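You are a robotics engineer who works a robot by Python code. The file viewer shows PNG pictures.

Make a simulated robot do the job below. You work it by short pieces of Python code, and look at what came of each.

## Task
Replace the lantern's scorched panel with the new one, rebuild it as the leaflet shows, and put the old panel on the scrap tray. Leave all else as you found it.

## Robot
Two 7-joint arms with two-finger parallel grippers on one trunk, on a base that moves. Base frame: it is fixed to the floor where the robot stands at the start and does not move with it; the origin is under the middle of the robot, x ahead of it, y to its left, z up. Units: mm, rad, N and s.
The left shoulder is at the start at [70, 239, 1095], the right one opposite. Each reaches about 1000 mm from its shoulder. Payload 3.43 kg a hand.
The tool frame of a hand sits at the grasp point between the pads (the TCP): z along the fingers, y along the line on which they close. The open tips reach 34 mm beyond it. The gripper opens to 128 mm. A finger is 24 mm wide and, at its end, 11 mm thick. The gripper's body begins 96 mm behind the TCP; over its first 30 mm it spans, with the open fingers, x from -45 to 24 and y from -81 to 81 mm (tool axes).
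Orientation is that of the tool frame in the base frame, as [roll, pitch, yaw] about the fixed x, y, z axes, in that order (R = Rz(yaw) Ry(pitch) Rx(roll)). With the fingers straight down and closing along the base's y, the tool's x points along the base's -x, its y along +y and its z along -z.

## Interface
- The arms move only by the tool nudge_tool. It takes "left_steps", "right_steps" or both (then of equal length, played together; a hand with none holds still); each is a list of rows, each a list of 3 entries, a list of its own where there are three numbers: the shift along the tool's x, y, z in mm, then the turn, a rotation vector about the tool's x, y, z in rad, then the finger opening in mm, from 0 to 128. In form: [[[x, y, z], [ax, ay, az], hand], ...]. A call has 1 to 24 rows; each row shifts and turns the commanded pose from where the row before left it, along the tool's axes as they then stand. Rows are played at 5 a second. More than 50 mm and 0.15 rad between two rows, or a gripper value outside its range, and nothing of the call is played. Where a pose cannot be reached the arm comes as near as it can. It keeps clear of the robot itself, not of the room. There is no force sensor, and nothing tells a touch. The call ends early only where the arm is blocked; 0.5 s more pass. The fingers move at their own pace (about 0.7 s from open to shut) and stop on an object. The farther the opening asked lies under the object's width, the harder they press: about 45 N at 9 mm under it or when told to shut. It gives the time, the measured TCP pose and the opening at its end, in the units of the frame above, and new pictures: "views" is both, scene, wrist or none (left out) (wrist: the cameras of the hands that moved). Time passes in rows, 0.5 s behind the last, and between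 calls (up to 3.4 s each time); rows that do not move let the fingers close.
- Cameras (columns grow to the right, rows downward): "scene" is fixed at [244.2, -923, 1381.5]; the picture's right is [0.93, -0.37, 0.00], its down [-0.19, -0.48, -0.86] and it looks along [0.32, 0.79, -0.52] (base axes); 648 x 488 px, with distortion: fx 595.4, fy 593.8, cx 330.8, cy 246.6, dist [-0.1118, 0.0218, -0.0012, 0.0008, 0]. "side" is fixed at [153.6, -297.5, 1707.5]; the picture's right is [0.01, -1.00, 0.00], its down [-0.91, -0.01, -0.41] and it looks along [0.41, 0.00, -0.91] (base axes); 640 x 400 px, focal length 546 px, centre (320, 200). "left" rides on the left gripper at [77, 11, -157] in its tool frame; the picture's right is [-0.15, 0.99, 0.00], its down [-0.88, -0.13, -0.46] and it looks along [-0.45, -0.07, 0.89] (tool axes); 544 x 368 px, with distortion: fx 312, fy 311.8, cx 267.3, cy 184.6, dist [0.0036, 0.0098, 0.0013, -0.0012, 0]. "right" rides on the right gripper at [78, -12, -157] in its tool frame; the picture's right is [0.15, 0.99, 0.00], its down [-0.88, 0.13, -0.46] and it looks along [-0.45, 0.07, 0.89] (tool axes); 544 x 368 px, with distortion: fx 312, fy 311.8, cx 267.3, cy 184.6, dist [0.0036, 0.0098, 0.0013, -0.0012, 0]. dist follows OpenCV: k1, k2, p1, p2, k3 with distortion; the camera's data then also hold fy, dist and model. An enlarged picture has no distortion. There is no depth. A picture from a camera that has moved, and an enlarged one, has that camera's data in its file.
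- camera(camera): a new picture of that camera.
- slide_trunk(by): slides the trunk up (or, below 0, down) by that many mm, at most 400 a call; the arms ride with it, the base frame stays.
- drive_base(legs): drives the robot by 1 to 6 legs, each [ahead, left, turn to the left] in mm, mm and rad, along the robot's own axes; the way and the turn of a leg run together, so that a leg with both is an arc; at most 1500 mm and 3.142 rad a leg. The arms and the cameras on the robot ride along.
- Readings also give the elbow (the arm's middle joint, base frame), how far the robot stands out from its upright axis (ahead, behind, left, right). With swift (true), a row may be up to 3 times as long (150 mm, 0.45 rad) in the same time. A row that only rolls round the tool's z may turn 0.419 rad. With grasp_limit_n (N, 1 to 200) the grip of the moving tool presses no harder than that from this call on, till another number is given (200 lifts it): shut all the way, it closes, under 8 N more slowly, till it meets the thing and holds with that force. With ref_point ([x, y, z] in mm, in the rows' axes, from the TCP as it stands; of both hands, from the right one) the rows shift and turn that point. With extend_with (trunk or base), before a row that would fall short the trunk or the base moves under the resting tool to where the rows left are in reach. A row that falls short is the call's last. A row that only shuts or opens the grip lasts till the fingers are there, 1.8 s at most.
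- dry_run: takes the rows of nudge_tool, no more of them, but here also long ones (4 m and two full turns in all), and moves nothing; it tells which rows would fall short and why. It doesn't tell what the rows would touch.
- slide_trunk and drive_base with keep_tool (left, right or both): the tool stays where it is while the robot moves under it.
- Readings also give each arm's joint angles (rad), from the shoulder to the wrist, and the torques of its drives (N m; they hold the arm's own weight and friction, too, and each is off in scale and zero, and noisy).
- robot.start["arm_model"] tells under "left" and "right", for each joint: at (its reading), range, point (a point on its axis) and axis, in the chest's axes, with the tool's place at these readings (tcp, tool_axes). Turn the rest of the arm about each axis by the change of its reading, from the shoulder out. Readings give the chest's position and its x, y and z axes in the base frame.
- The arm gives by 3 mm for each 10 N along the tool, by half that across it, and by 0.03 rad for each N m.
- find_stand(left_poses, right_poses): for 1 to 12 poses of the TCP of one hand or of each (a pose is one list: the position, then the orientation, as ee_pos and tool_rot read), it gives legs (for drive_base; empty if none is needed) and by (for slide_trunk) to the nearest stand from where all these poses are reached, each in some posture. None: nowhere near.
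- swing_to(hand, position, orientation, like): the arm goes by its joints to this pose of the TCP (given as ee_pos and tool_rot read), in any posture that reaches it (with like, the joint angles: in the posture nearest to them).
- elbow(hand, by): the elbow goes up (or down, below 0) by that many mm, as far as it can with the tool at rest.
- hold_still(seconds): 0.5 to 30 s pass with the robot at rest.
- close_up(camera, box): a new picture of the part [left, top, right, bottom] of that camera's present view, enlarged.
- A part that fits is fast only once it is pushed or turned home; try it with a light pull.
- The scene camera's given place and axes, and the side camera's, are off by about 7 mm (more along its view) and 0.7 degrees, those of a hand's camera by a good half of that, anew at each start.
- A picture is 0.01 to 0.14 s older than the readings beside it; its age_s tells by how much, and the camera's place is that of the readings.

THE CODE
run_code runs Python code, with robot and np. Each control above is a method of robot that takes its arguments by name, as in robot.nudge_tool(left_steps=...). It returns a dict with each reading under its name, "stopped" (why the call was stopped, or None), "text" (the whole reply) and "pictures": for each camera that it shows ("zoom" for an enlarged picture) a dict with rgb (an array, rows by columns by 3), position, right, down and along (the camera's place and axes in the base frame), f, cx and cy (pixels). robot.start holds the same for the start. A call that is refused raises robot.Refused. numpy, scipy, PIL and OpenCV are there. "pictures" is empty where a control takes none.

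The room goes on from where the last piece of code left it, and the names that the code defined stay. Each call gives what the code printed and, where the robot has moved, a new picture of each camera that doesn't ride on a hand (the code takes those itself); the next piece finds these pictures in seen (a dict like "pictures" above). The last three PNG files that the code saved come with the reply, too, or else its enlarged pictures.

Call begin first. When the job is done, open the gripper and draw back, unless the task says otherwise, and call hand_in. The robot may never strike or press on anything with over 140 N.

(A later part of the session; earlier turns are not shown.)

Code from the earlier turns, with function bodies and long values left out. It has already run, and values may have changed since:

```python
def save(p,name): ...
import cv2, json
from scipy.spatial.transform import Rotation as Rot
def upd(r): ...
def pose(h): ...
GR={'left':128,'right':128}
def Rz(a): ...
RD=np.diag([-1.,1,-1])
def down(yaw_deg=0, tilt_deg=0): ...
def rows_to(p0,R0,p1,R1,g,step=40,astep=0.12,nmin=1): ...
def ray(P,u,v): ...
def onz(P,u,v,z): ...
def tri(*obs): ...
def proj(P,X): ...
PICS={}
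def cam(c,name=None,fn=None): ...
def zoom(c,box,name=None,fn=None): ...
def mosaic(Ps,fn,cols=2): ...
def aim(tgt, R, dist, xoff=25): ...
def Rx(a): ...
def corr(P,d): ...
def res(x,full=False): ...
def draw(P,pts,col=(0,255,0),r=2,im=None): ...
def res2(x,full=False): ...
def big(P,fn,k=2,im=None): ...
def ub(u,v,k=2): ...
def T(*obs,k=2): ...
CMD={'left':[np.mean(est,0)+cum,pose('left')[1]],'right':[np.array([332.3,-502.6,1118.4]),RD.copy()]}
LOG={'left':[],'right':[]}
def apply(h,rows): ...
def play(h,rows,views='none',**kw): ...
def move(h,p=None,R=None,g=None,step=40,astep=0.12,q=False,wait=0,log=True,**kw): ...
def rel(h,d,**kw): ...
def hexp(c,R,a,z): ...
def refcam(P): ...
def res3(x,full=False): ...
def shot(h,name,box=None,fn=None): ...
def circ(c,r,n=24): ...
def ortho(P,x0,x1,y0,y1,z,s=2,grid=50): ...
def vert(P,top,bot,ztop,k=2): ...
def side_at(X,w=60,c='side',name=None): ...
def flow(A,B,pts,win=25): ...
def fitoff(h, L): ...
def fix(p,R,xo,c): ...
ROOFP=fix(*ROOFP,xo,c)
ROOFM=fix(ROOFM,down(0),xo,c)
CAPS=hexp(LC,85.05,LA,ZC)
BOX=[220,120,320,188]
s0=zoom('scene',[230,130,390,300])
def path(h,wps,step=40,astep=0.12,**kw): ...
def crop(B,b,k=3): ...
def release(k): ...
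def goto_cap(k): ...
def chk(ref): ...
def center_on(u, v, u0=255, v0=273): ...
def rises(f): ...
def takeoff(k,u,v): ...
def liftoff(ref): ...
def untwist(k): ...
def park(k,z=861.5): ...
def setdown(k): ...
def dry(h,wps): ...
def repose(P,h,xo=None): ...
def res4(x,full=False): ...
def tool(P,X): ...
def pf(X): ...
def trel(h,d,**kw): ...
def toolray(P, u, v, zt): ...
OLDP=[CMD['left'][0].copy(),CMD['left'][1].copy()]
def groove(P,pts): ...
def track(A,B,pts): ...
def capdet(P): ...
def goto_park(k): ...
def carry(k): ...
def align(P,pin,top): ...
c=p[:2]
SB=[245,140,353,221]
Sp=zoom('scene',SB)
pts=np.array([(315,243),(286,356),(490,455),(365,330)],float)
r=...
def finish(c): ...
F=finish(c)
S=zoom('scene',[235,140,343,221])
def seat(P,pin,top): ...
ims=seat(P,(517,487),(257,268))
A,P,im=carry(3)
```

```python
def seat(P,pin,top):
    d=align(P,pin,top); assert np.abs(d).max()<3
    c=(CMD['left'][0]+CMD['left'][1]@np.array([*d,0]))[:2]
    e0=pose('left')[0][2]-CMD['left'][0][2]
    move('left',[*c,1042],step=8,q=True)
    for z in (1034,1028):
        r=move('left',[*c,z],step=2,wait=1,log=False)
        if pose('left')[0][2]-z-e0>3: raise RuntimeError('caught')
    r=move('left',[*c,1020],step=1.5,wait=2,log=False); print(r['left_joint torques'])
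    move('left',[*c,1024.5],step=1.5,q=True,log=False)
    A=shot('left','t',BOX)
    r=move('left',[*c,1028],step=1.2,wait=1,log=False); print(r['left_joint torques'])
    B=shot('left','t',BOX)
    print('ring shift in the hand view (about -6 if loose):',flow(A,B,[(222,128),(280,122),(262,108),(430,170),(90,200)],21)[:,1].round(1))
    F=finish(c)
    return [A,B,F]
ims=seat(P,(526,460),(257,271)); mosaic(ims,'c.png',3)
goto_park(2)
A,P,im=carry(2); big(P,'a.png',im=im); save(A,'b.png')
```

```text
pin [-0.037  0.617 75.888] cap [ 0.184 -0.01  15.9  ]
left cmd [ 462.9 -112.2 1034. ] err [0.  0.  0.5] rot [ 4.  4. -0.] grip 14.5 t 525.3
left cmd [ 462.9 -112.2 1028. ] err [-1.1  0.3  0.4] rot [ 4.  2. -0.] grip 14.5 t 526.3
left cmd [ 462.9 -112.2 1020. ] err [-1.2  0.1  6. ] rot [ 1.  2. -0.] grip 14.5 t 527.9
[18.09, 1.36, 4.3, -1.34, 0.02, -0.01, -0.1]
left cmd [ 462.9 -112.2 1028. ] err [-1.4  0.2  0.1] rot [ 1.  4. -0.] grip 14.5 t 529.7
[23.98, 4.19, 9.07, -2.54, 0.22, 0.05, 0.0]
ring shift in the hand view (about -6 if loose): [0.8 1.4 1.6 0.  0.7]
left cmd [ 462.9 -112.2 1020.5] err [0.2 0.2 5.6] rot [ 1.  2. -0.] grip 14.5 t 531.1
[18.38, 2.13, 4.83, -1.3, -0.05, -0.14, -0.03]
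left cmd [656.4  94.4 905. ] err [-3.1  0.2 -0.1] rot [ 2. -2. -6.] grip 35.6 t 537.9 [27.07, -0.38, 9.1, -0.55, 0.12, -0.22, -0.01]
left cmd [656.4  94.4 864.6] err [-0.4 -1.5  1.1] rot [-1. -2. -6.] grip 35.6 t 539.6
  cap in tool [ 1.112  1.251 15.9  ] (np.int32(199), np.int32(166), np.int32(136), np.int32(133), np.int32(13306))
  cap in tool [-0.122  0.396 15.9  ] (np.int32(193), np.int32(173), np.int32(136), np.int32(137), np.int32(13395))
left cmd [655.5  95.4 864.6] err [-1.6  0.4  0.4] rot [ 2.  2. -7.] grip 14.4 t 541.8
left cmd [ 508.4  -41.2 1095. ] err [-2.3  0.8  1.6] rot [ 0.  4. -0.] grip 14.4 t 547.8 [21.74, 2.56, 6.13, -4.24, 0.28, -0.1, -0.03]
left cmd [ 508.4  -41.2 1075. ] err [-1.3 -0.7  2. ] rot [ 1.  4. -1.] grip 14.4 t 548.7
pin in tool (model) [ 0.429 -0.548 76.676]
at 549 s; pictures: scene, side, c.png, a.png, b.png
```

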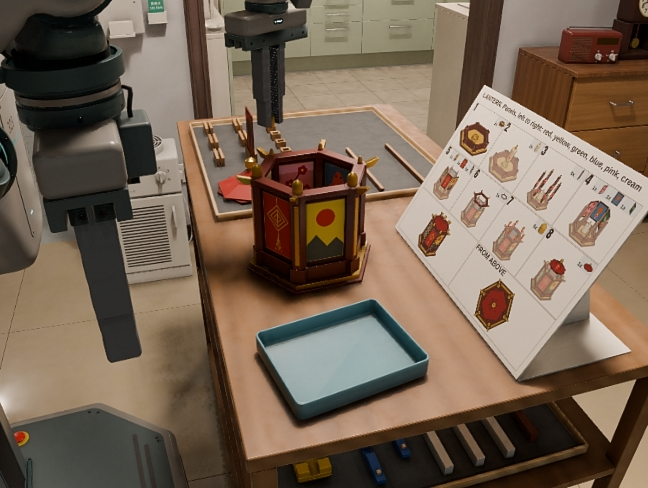

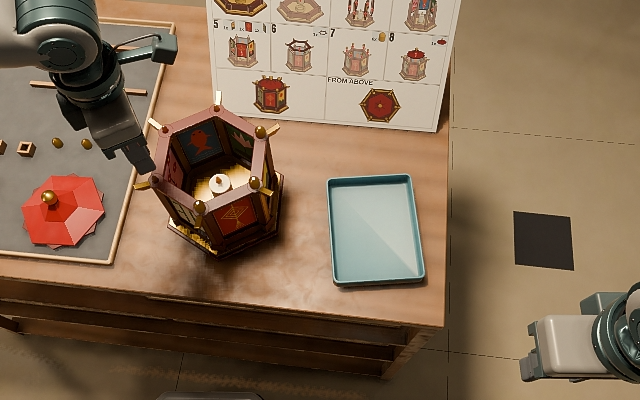

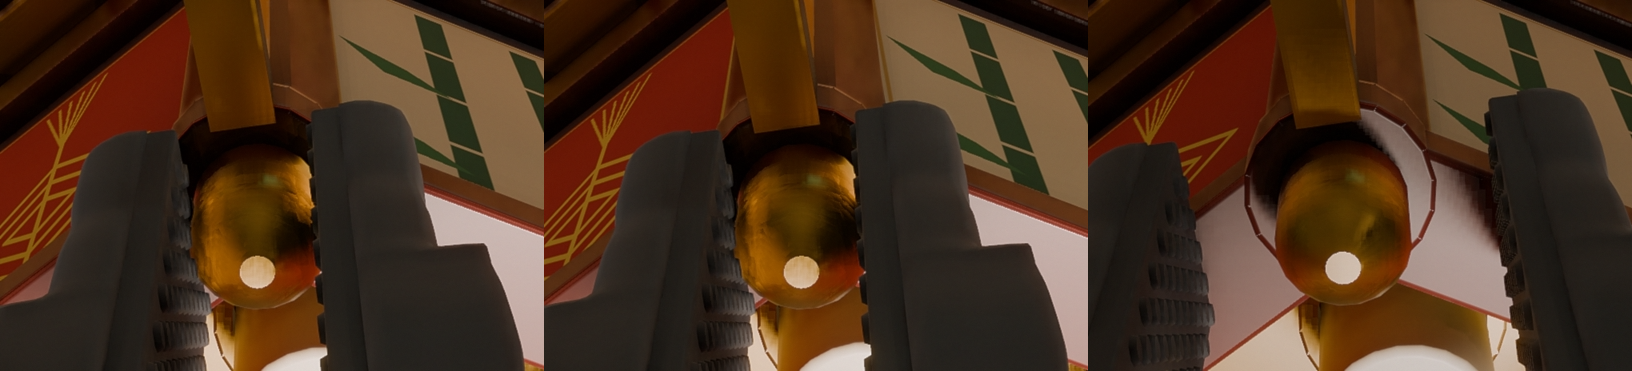

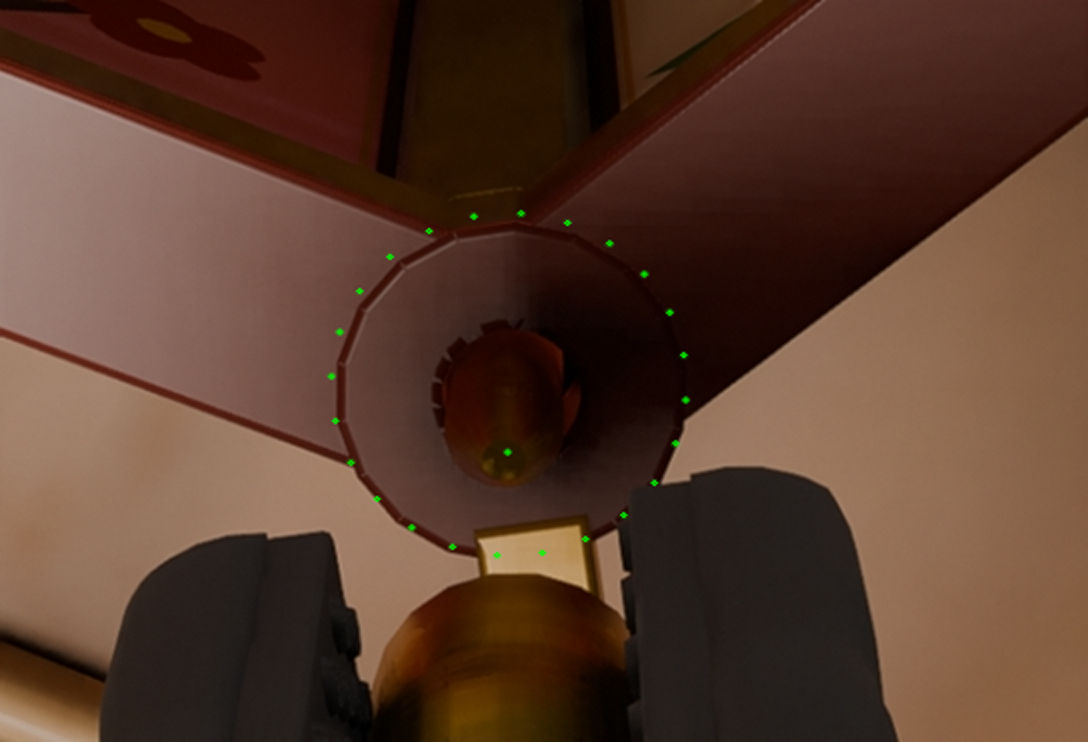

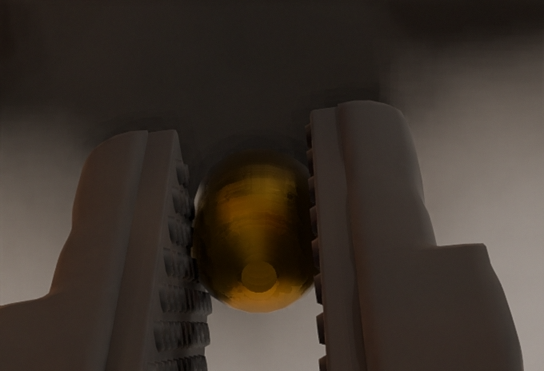

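```python
def align(P,pin,top):
    zs=tool(P,[*CMD['left'][0][:2],999.6])[2]; zt=PICS['pk']['p'][2]+0.3-847.4
    a=toolray(P,*ub(*pin),zs); b=toolray(PICS['held'],*top,zt); print('pin',a,'cap',b)
    return a[:2]-b[:2]
ims=seat(P,(503,462),(259,277)); mosaic(ims,'c.png',3)
goto_park(1)
A,P,im=carry(1); big(P,'a.png',im=im); save(A,'b.png')
```

```text
pin [-0.221 -0.912 76.676] cap [-1.415 -0.027 17.741]
left cmd [ 509.8  -41.8 1034. ] err [1.2 1.2 1.6] rot [2. 3. 1.] grip 14.4 t 551.5
left cmd [ 509.8  -41.8 1028. ] err [-1.   0.7  0.5] rot [4. 4. 1.] grip 14.4 t 552.5
left cmd [ 509.8  -41.8 1020. ] err [-1.4  0.7  6.2] rot [-2.  1.  1.] grip 14.4 t 554.1
[18.3, 1.24, 4.09, -2.48, 0.1, -0.08, -0.12]
left cmd [ 509.8  -41.8 1028. ] err [-0.4  1.   1.1] rot [-1.  4.  1.] grip 14.4 t 555.7
[22.61, 4.06, 7.28, -4.64, 0.18, 0.07, -0.1]
ring shift in the hand view (about -6 if loose): [-0.7 -1.5 -1.6 -2.   0.5]
left cmd [ 509.8  -41.8 1020.5] err [-1.4  0.4  6.5] rot [-1. -0.  1.] grip 14.4 t 557.4
[17.86, 1.13, 4.31, -2.29, 0.15, -0.09, -0.07]
left cmd [656.2 150.5 905. ] err [-1.8  0.3  0.1] rot [ 3.  2. -1.] grip 36.3 t 565.7 [26.49, -1.03, 8.88, -0.41, 0.12, -0.2, -0.01]
left cmd [656.2 150.5 864.6] err [-1.4  1.   1.1] rot [ 3.  2. -1.] grip 36.3 t 567.3
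  cap in tool [ 2.042 -0.073 15.9  ] (np.int32(187), np.int32(160), np.int32(134), np.int32(133), np.int32(14135))
  cap in tool [ 0.644  0.227 15.9  ] (np.int32(192), np.int32(171), np.int32(133), np.int32(133), np.int32(14040))
left cmd [654.6 150.4 864.6] err [-1.5  0.8  2.9] rot [ 1.  6. -2.] grip 14.3 t 569.6
left cmd [ 593.4  -45.  1095. ] err [0.2 2.  1.5] rot [-1. -1. -2.] grip 14.3 t 574.0 [24.76, 3.05, 7.64, -3.18, 0.26, -0.25, -0.04]
left cmd [ 593.4  -45.  1075. ] err [-0.7  0.5  1.5] rot [-6.  5.  2.] grip 14.3 t 575.0
pin in tool (model) [-0.369 -0.26  76.389]
at 575 s; pictures: scene, side, c.png, a.png, b.png
```

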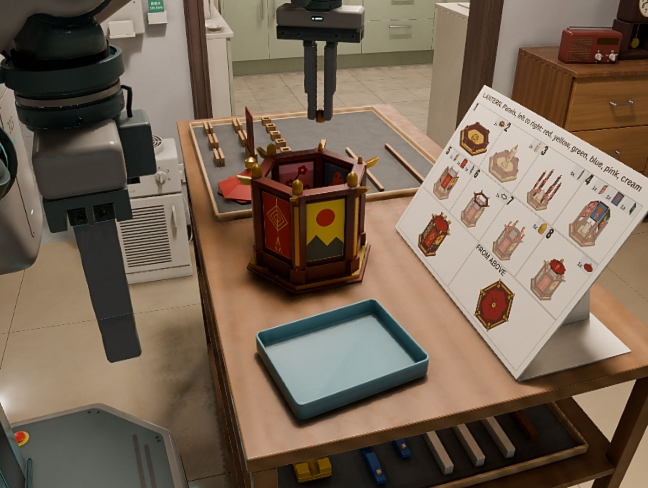

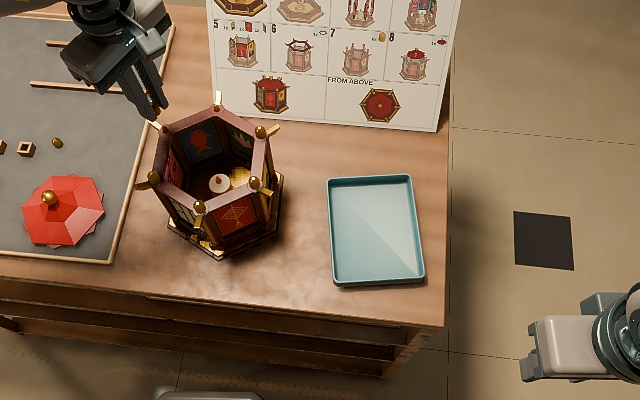

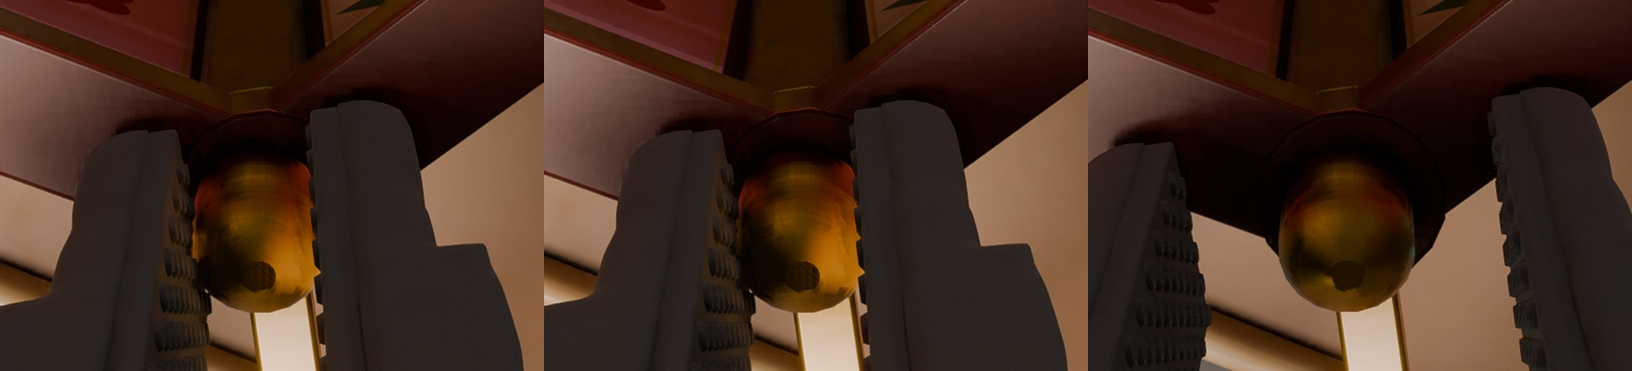

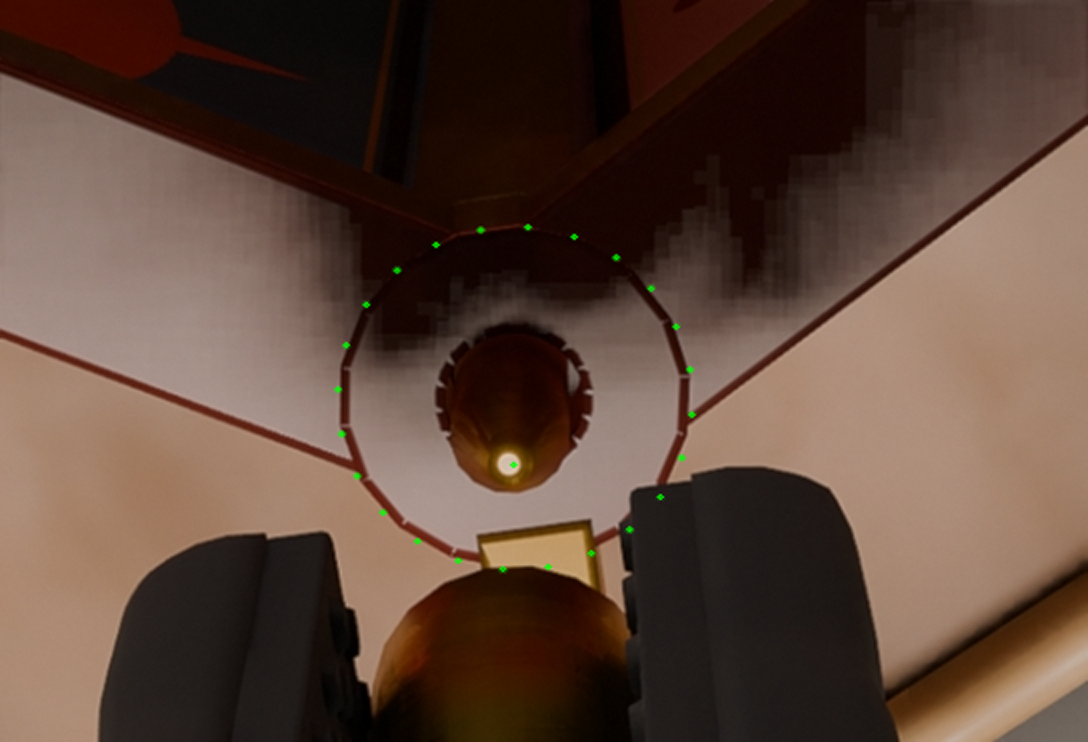

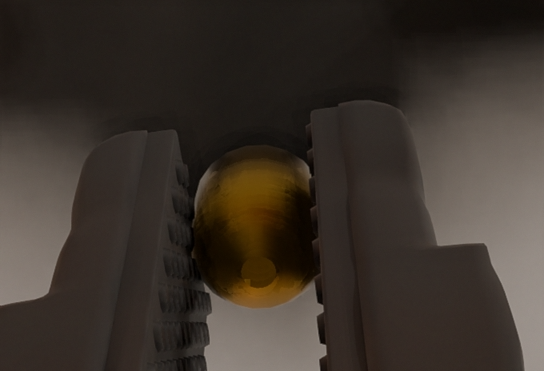

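```python
ims=seat(P,(509,463),(259,272)); mosaic(ims,'c.png',3)
goto_park(0)
A,P,im=carry(0); big(P,'a.png',im=im); save(A,'b.png')
```

```text
pin [-0.247 -0.523 76.389] cap [-1.429 -0.035 19.128]
left cmd [ 593.2  -46.3 1034. ] err [-0.7  1.5  0.7] rot [-6.  5.  2.] grip 14.3 t 578.2
left cmd [ 593.2  -46.3 1028. ] err [-0.5  1.3  0.8] rot [-6.  5.  2.] grip 14.3 t 579.1
left cmd [ 593.2  -46.3 1020. ] err [-0.1 -0.   7.2] rot [-5.  1.  2.] grip 14.3 t 580.7
[19.83, 0.68, 4.74, -1.48, 0.18, -0.21, -0.11]
left cmd [ 593.2  -46.3 1028. ] err [-0.1 -0.1  1.4] rot [-4.  5. -0.] grip 14.3 t 582.5
[27.39, 1.96, 9.04, -3.51, 0.23, -0.16, -0.03]
ring shift in the hand view (about -6 if loose): [-1.  -0.6 -1.  -0.8 -0.4]
left cmd [ 593.2  -46.3 1020.5] err [0.  0.9 5.9] rot [-6.  1. -0.] grip 14.3 t 584.1
[20.06, 0.28, 4.64, -1.2, 0.09, -0.25, -0.05]
left cmd [656.4 205.3 905. ] err [-0.8 -0.3  1.6] rot [-1.  5. -4.] grip 36.5 t 590.6 [25.95, -1.92, 9.13, -0.47, 0.12, -0.23, -0.08]
left cmd [656.4 205.3 864.6] err [-0.7  1.3  1.6] rot [-1.  5. -4.] grip 36.5 t 592.3
  cap in tool [ 0.635 -0.563 15.9  ] (np.int32(184), np.int32(172), np.int32(135), np.int32(133), np.int32(14056))
left cmd [656.4 205.3 864.6] err [-0.6  0.9  1.5] rot [ 2.  5. -4.] grip 14.4 t 593.9
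left cmd [ 632.5 -120.5 1095. ] err [0.3 1.7 2.3] rot [-1.  2.  3.] grip 14.4 t 598.6 [26.48, 3.28, 6.93, -1.9, 0.28, -0.1, -0.07]
left cmd [ 632.5 -120.5 1075. ] err [-0.8  0.3  1.7] rot [-0.  6.  3.] grip 14.4 t 599.7
pin in tool (model) [-0.433 -0.1   76.512]
at 600 s; pictures: scene, side, c.png, a.png, b.png
```

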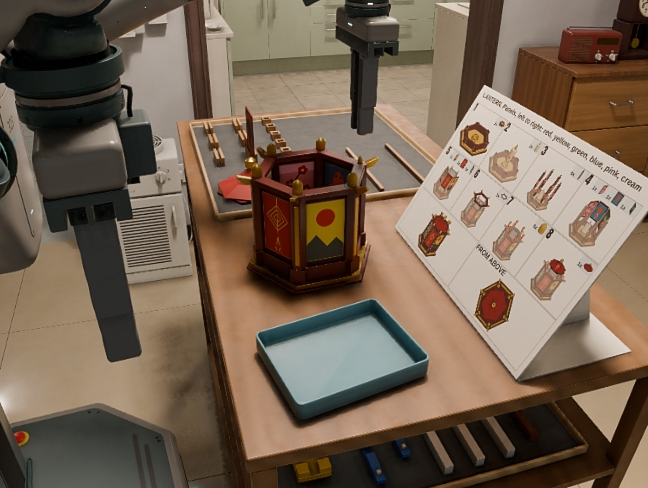

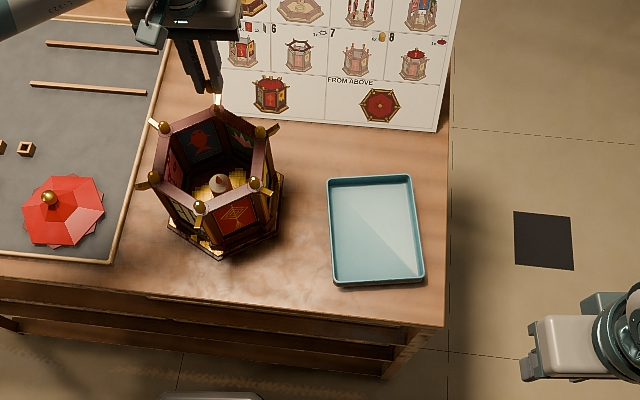

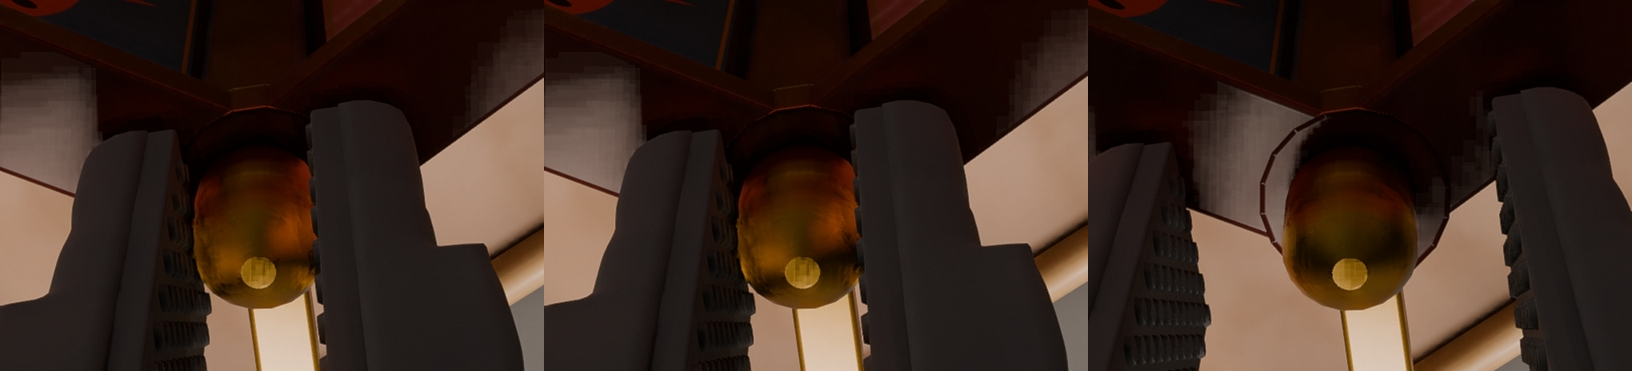

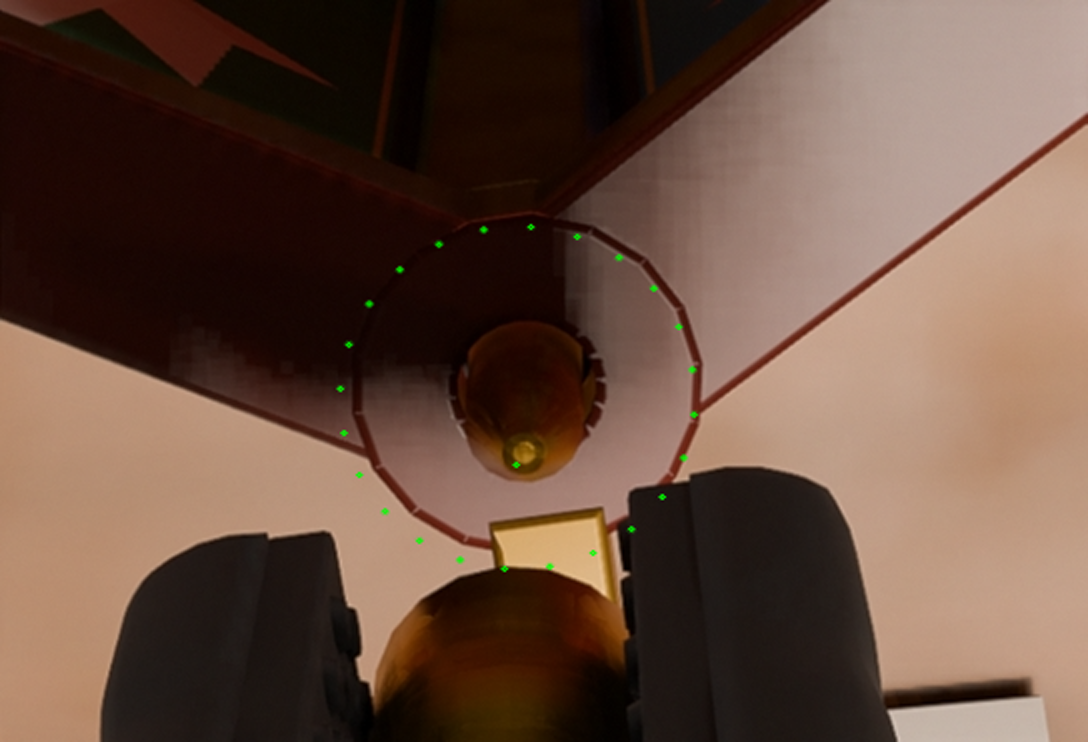

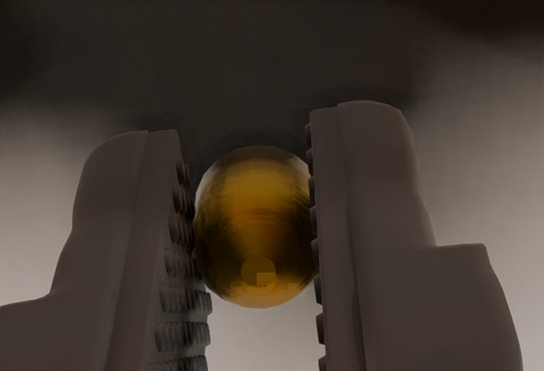

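```python
ims=seat(P,(523,452),(259,272)); mosaic(ims,'c.png',3)
move('left',[620,50,1130],down(0),g=44,wait=1)
S=zoom('scene',[230,130,390,300])
pts=[(460,66),(355,28),(216,46),(290,150),(444,128),(288,385),(452,362),(365,332),(305,112),(290,455)]
print('cap0 cap1 cap2 cap4 cap5 post4 post5 yellow pink base'); f=flow(s0,S,pts,13); print(f.T.round(1))
mosaic([s0,S],'a.png')
mosaic([zoom('scene',[240,130,385,239]),zoom('scene',[245,215,375,313])],'b.png')
```

```text
pin [ 0.314  0.472 76.512] cap [-1.23  -0.004 18.688]
left cmd [ 631. -120. 1034.] err [-0.5  0.3  2.1] rot [-0.  6.  3.] grip 14.4 t 602.8
left cmd [ 631. -120. 1028.] err [-0.   0.3  0.8] rot [-0.  7.  3.] grip 14.4 t 603.7
left cmd [ 631. -120. 1020.] err [-0.8  1.1  8.3] rot [-2.  4.  3.] grip 14.4 t 605.3
[21.15, 1.35, 4.25, -0.78, 0.28, 0.0, -0.09]
left cmd [ 631. -120. 1028.] err [-0.5  0.6  0.8] rot [1. 4. 1.] grip 14.4 t 607.2
[29.23, 3.2, 8.58, -2.27, 0.28, -0.12, -0.03]
ring shift in the hand view (about -6 if loose): [-0.2 -0.9 -0.4 -0.1  0.8]
left cmd [ 631.  -120.  1020.5] err [0.2 0.5 8.3] rot [-4.  1.  2.] grip 14.4 t 608.6
[22.14, 1.86, 4.96, -1.19, 0.15, -0.01, -0.07]
left cmd [ 620.   50. 1130.] err [ 0.5 -0.7  2.4] rot [-1.  5.  1.] grip 44.4 t 613.5
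cap0 cap1 cap2 cap4 cap5 post4 post5 yellow pink base
[[ -1.    0.1 -45.4   0.3   0.3   0.3   0.2  41.5  -0.5   0. ]
 [ -0.1  -0.5  20.8  -0.   -0.1  -0.2   0.1  17.9  -0.3  -0. ]]
at 614 s; pictures: scene, side, c.png, a.png, b.png
```

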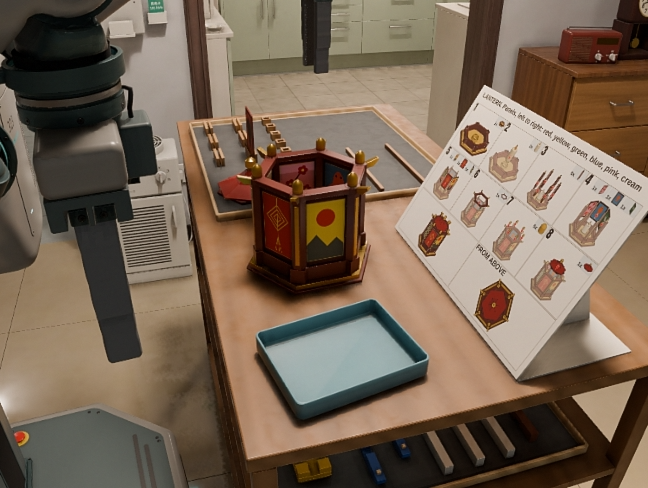

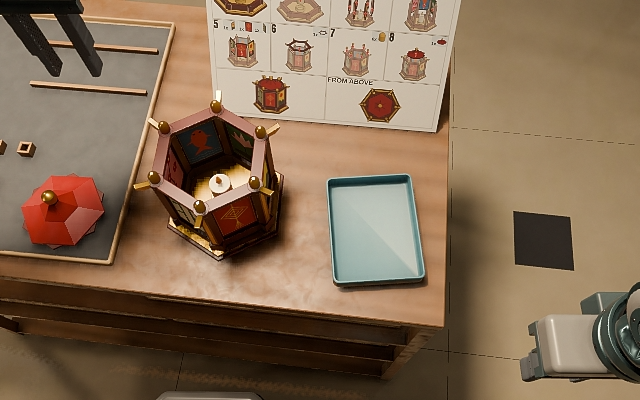

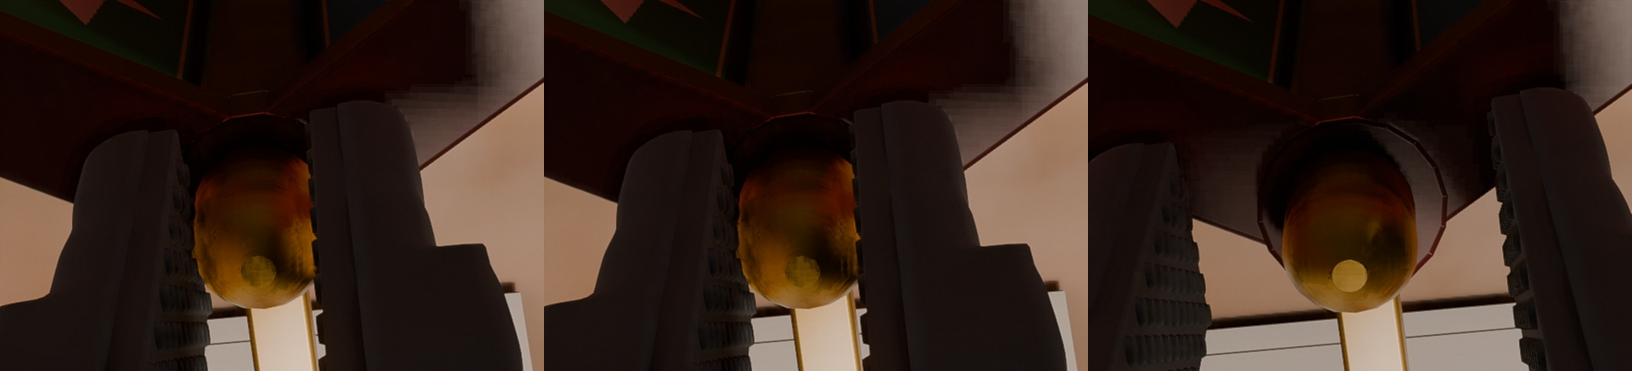

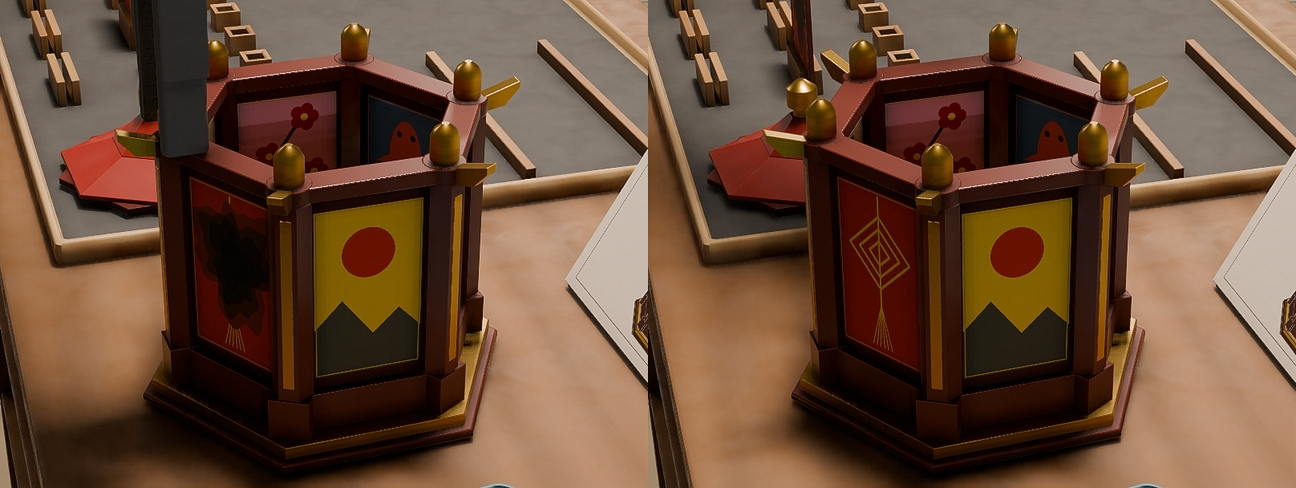

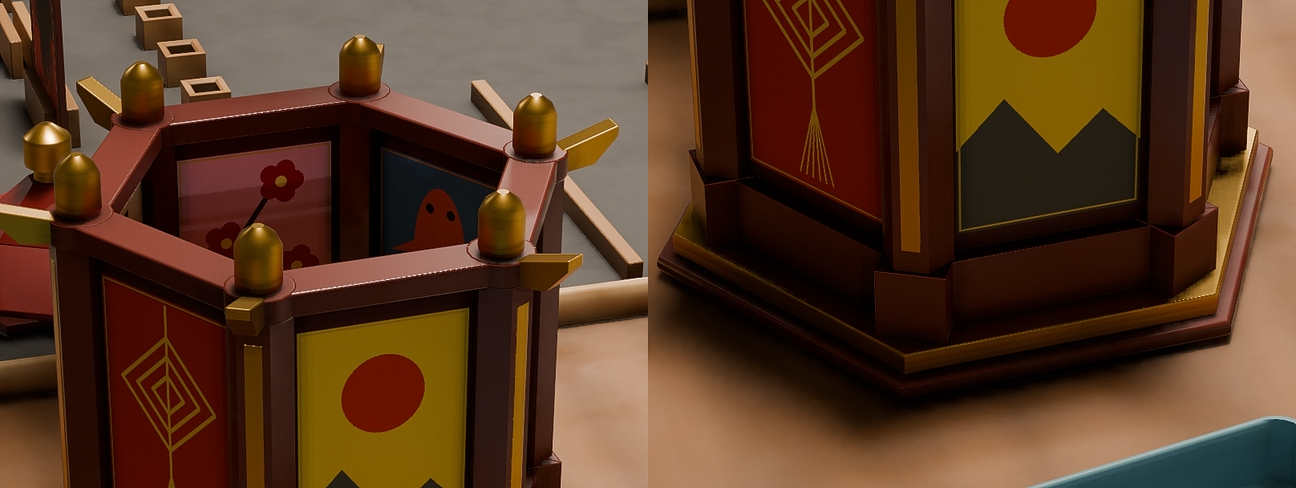

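```python
L=[l for l in LOG['left'][-32:] if abs(l[0][2]-1024)>6]
xo,c,rr=fitoff('left',L); print(xo[:3],xo[3:]*1000, rr.std(0))
CMD['left']=fix(*CMD['left'],xo,c); OLDP_=OLDP
move('left',[*ROOFM[0][:2],1100],ROOFM[1],g=44)
move('left',[*ROOFM[0][:2],945],step=30)
move('left',ROOFM[0],step=8,wait=2)
RB=[120,20,420,223]
A=shot('left','t',RB)
rp=[(96,237),(151,69),(349,46),(444,203),(214,164),(305,155),(268,270)]
print(flow(PICS['R_rel'],A,rp,21).T.round(1)); print(flow(PICS['K2'],A,rp,21).T.round(1))
mosaic([PICS['R_rel'],A],'a.png')
```

```text
[-0.54   0.141  1.381] [ 0.255  3.247 -0.653] [0.726 0.749 1.131 0.918 0.75  0.947]
left cmd [ 522.9  165.8 1100. ] err [ 0.5 -0.7  1.1] rot [-4. -1. -1.] grip 44.4 t 614.9
left cmd [522.9 165.8 945. ] err [ 0.7  0.9 -0.4] rot [-1.  3. -2.] grip 44.4 t 616.6
left cmd [522.9 165.8 907.1] err [-0.7  0.6  0.7] rot [-4.  0. -2.] grip 44.4 t 618.1
[[  3.3   5.6  -2.3 -20.5   1.   -2.7 136.3]
 [-13.7  -1.   -0.   -6.   -8.   -0.8 111.8]]
[[  21.6   76.3   73.6  111.3 -168.1   65.    59.9]
 [ -31.   -10.1  127.6 -179.8 -351.4  -68.6   -9.9]]
at 618 s; pictures: scene, side, a.png
```

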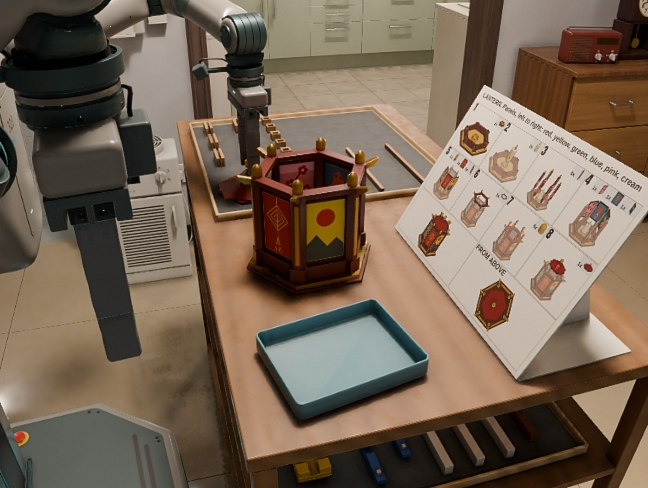

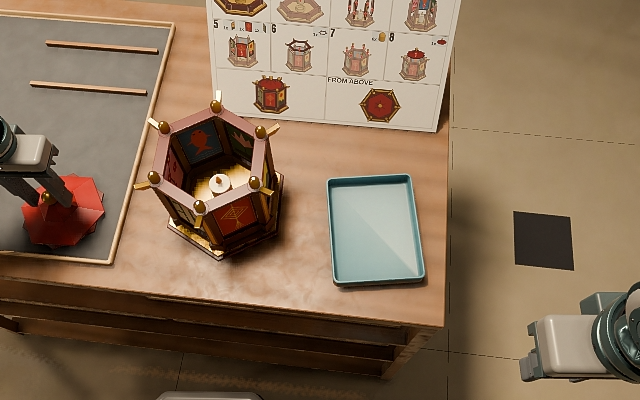

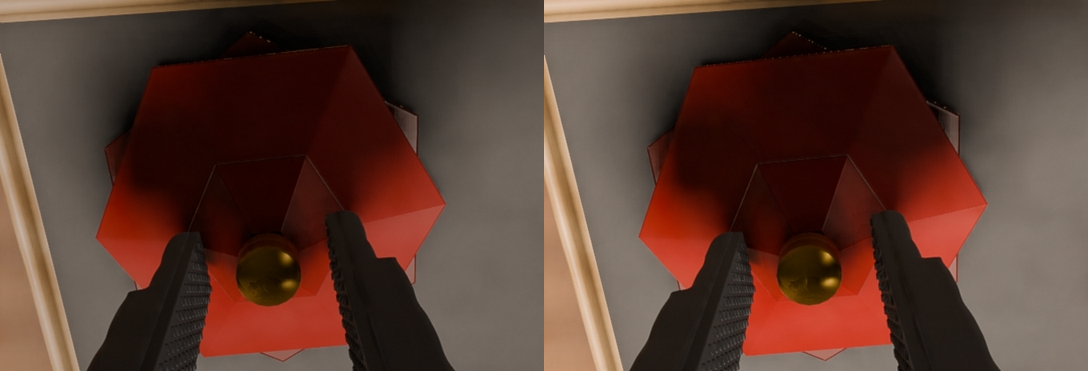

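```python
trel('left',[0,-0.5,0],q=True)
move('left',g=0,wait=4,grasp_limit_n=40)
rel('left',[0,0,20],step=6,q=True)
path('left',[([*ROOFM[0][:2],1140],ROOFP[1]),([*ROOFP[0][:2],1140],ROOFP[1])],step=30)
move('left',ROOFP[0]+[0,0,40],step=12)
move('left',ROOFP[0]+[0,0,14],step=6,wait=2)
A=shot('left','RS',RB)
print(A['p']-ROOFP[0],Rot.from_matrix(A['R']@PICS['K2']['R'].T).as_rotvec()*1000)
mosaic([cv2.resize(PICS['K2']['rgb'],None,fx=1.5,fy=1.5,interpolation=cv2.INTER_CUBIC),cv2.resize(A['rgb'],None,fx=1.5,fy=1.5,interpolation=cv2.INTER_CUBIC)],'a.png')
zoom('scene',[240,115,385,224],fn='b.png')
```

```text
left cmd [522.9 165.3 907.1] err [ 0.5 -0.2  0.2] rot [ 1.  2. -2.] grip 20.8 t 620.4
left cmd [ 547. -116. 1140.] err [-1.1  1.1  0.6] rot [ 0. -3. -2.] grip 20.8 t 625.9 [23.9, 4.84, 7.83, -2.96, 0.16, -0.22, -0.02]
left cmd [ 547.  -116.  1100.6] err [-0.2  1.5 -0.1] rot [ 0. -3. -2.] grip 20.8 t 627.3
left cmd [ 547.  -116.  1074.6] err [-1.1  1.2 -0.7] rot [ 0. -3. -2.] grip 20.8 t 628.7
[-0.311  0.197 13.878] [-1.127 -1.267 -1.252]
at 629 s; pictures: scene, side, a.png, b.png
```

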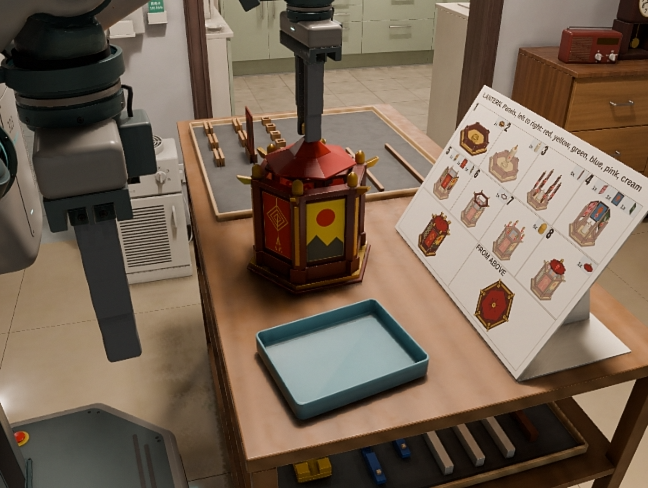

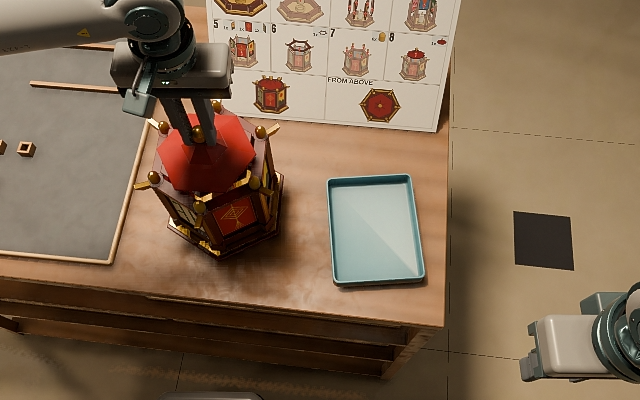

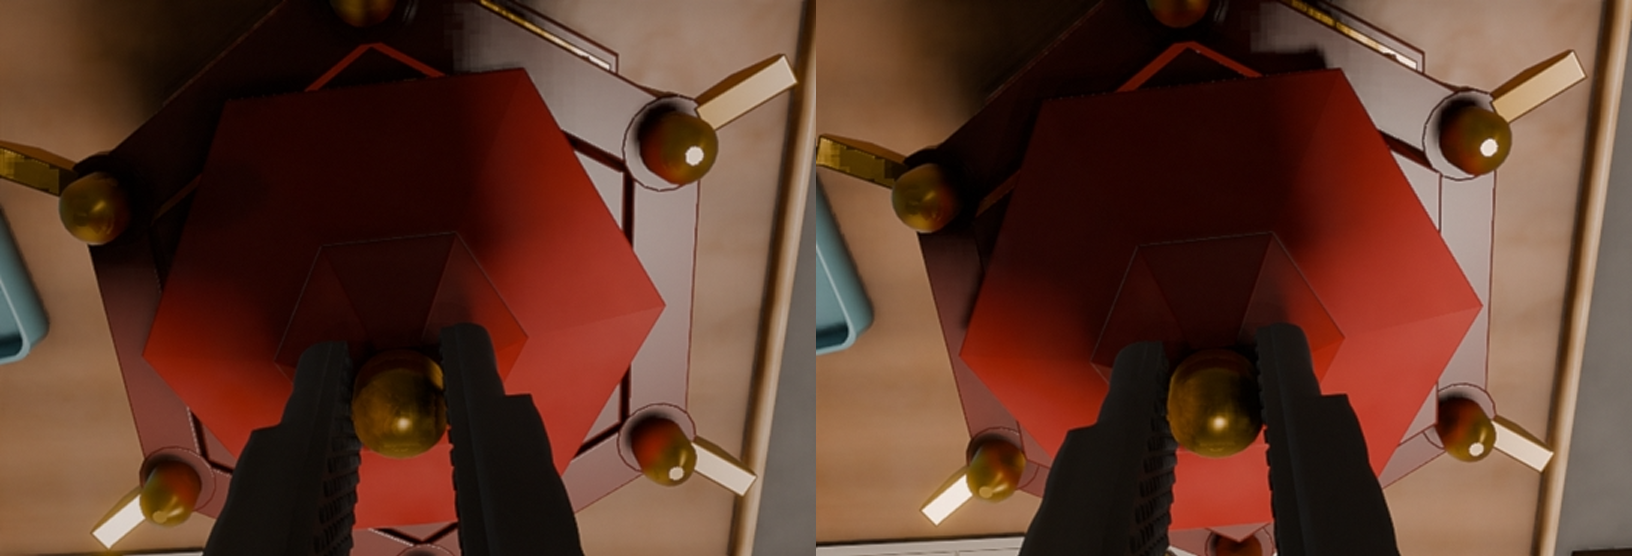

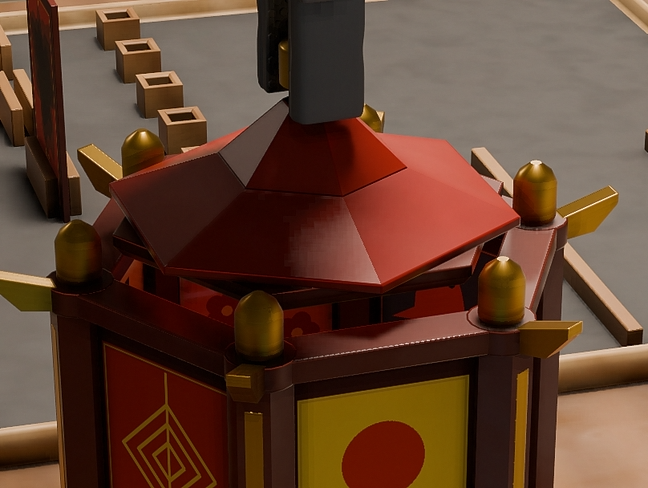

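```python
for lift in (7,3,0,-2.5):
    r=move('left',ROOFP[0]+[0.2,-0.3,lift],step=1.5,wait=1,log=False); print(r['left_joint torques'])
    if pose('left')[0][2]-CMD['left'][0][2]>2.8 and lift>0: raise RuntimeError('caught')
move('left',ROOFP[0]+[0.2,-0.3,-0.2],q=True,log=False)
move('left',g=44,wait=3)
move('left',ROOFP[0]+[0,0,50],step=12)
move('left',[548,-117,1170],down(0),g=128,wait=4)
P=shot('left','Z1',[120,0,420,203])
big(P,'a.png',im=draw(P,np.r_[CAPS,hexp((547.5,-116.6),73.5,np.radians(27.47),989.7)],r=1))
mosaic([zoom('scene',[250,120,390,215]),zoom('side',[130,90,290,190])],'b.png')
```

```text
left cmd [ 547.2 -116.3 1067.6] err [ 0.  -0.2  0.2] rot [ 0. -3. -2.] grip 20.8 t 630.4
[24.65, 4.2, 8.18, -2.61, 0.19, -0.21, -0.02]
left cmd [ 547.2 -116.3 1063.6] err [-0.9  1.2  0.4] rot [ 0. -3. -2.] grip 20.8 t 631.6
[25.5, 4.24, 8.39, -2.61, 0.16, -0.17, -0.02]
left cmd [ 547.2 -116.3 1060.6] err [-1.3  0.3  0. ] rot [ 0. -3. -2.] grip 20.8 t 632.6
[25.07, 4.22, 8.34, -2.6, 0.19, -0.21, -0.02]
left cmd [ 547.2 -116.3 1058.1] err [0.5 0.2 3.3] rot [ 1. -1. -4.] grip 20.8 t 633.2
[22.88, 2.49, 7.29, -2.29, 0.13, -0.37, 0.0]
left cmd [ 547.2 -116.3 1060.4] err [-0.2  1.1  1.7] rot [ 0. -1. -2.] grip 43.6 t 635.3
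left cmd [ 547.  -116.  1110.6] err [-0.5  1.5  1.4] rot [ 0. -1. -2.] grip 43.6 t 636.8
left cmd [ 548. -117. 1170.] err [-1.4  0.9  1.9] rot [ 2. -0. -1.] grip 128.2 t 638.0
at 638 s; pictures: scene, side, a.png, b.png
```

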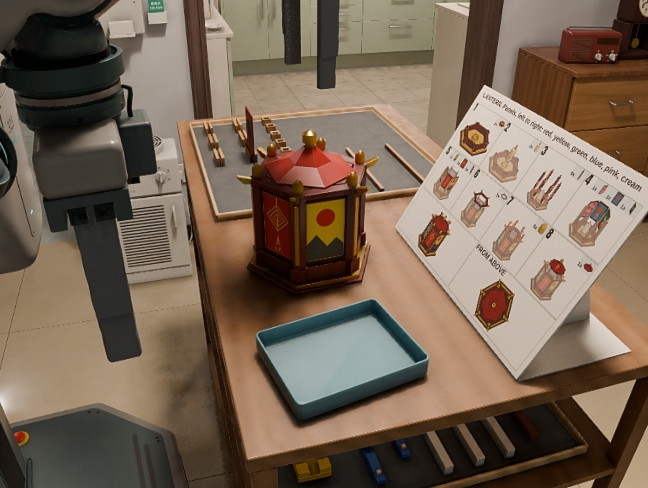

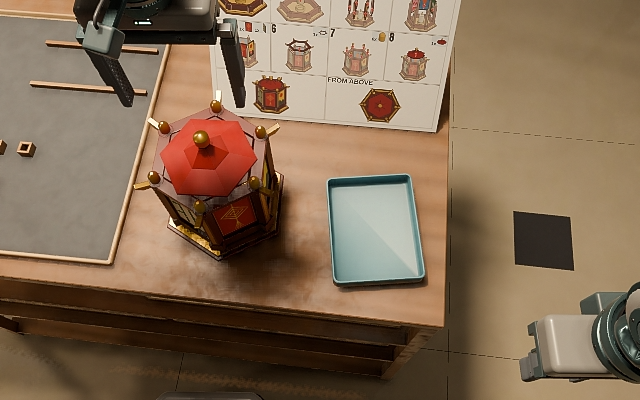

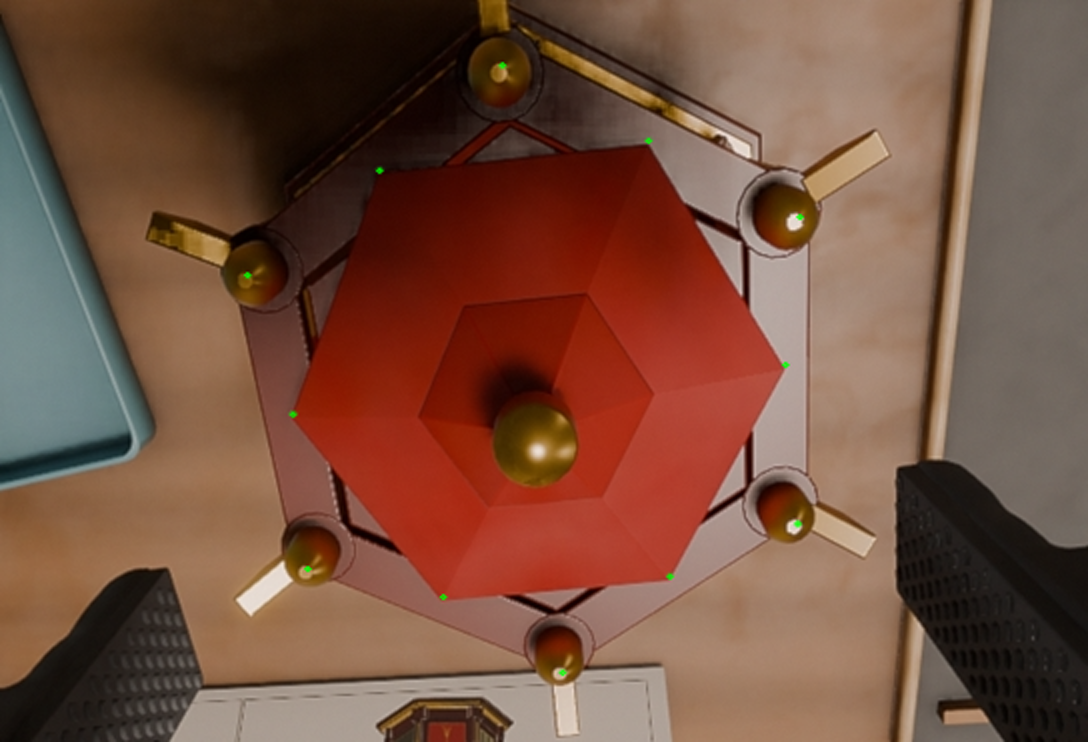

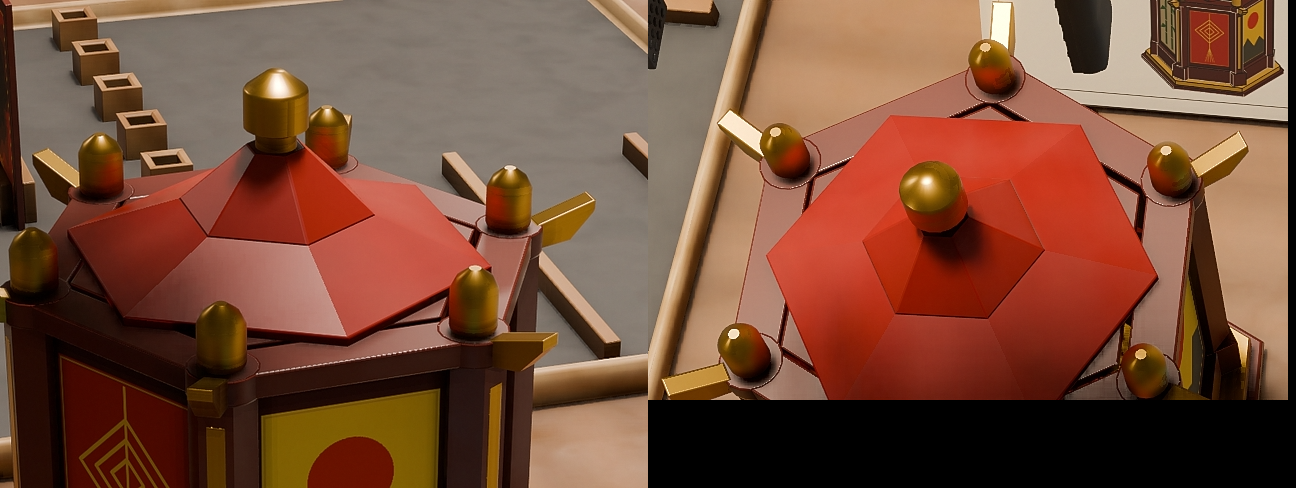

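```python
move('left',[560,200,1140],down(45),g=26,astep=0.14)
GR['right']=128
move('right',[400,-440,1100],RD,step=35,wait=2)
big(shot('right','Y0',[170,40,470,243]),'a.png')
move('right',[540,-370,1080],RD,step=35,wait=2)
big(shot('right','Y1',[120,0,420,203]),'b.png')
# right hand level, fingers along +y, closing along x
RH=np.array([[0,0,1.],[1,0,0],[0,1,0]]).T   # columns: x_tool=+z, y_tool=+x, z_tool=+y
print(np.linalg.det(RH))
RH2=np.array([[0,0,-1.],[-1,0,0],[0,1,0]]).T
for nm,Rh,Rv in (('cam up',RH,down(-90)),('cam down',RH2,down(90))):
    print(nm,Rv.round(1).tolist(),dry('right',[([420,-440,1060],Rv),([400,-400,1030],Rh),([400,-284,1030],Rh)]))
```

```text
left cmd [ 560.  200. 1140.] err [-0.1  3.4  2.9] rot [-5. -2.  1.] grip 35.8 t 640.2
right cmd [ 400. -440. 1100.] err [ 0.2 -0.3  2.1] rot [ 3. -5.  2.] grip 127.7 t 642.9
right cmd [ 540. -370. 1080.] err [-0.1  0.6  2.9] rot [ 1. -5.  2.] grip 127.7 t 644.8
1.0
cam up [[-0.0, 1.0, 0.0], [1.0, 0.0, 0.0], [0.0, 0.0, -1.0]] every row is in reach
cam down [[-0.0, -1.0, 0.0], [-1.0, 0.0, 0.0], [0.0, 0.0, -1.0]] right hand would fall short: row 1, 2, 3, 4, 5 (row 1: joint 1, 7 at its end (1 is at the shoulder); short by 5.0 mm and 0.052 rad; another posture of the arm reaches the last pose; with extend_with the robot looks for a place from which the rows are in reach)
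at 645 s; pictures: scene, side, a.png, b.png
```

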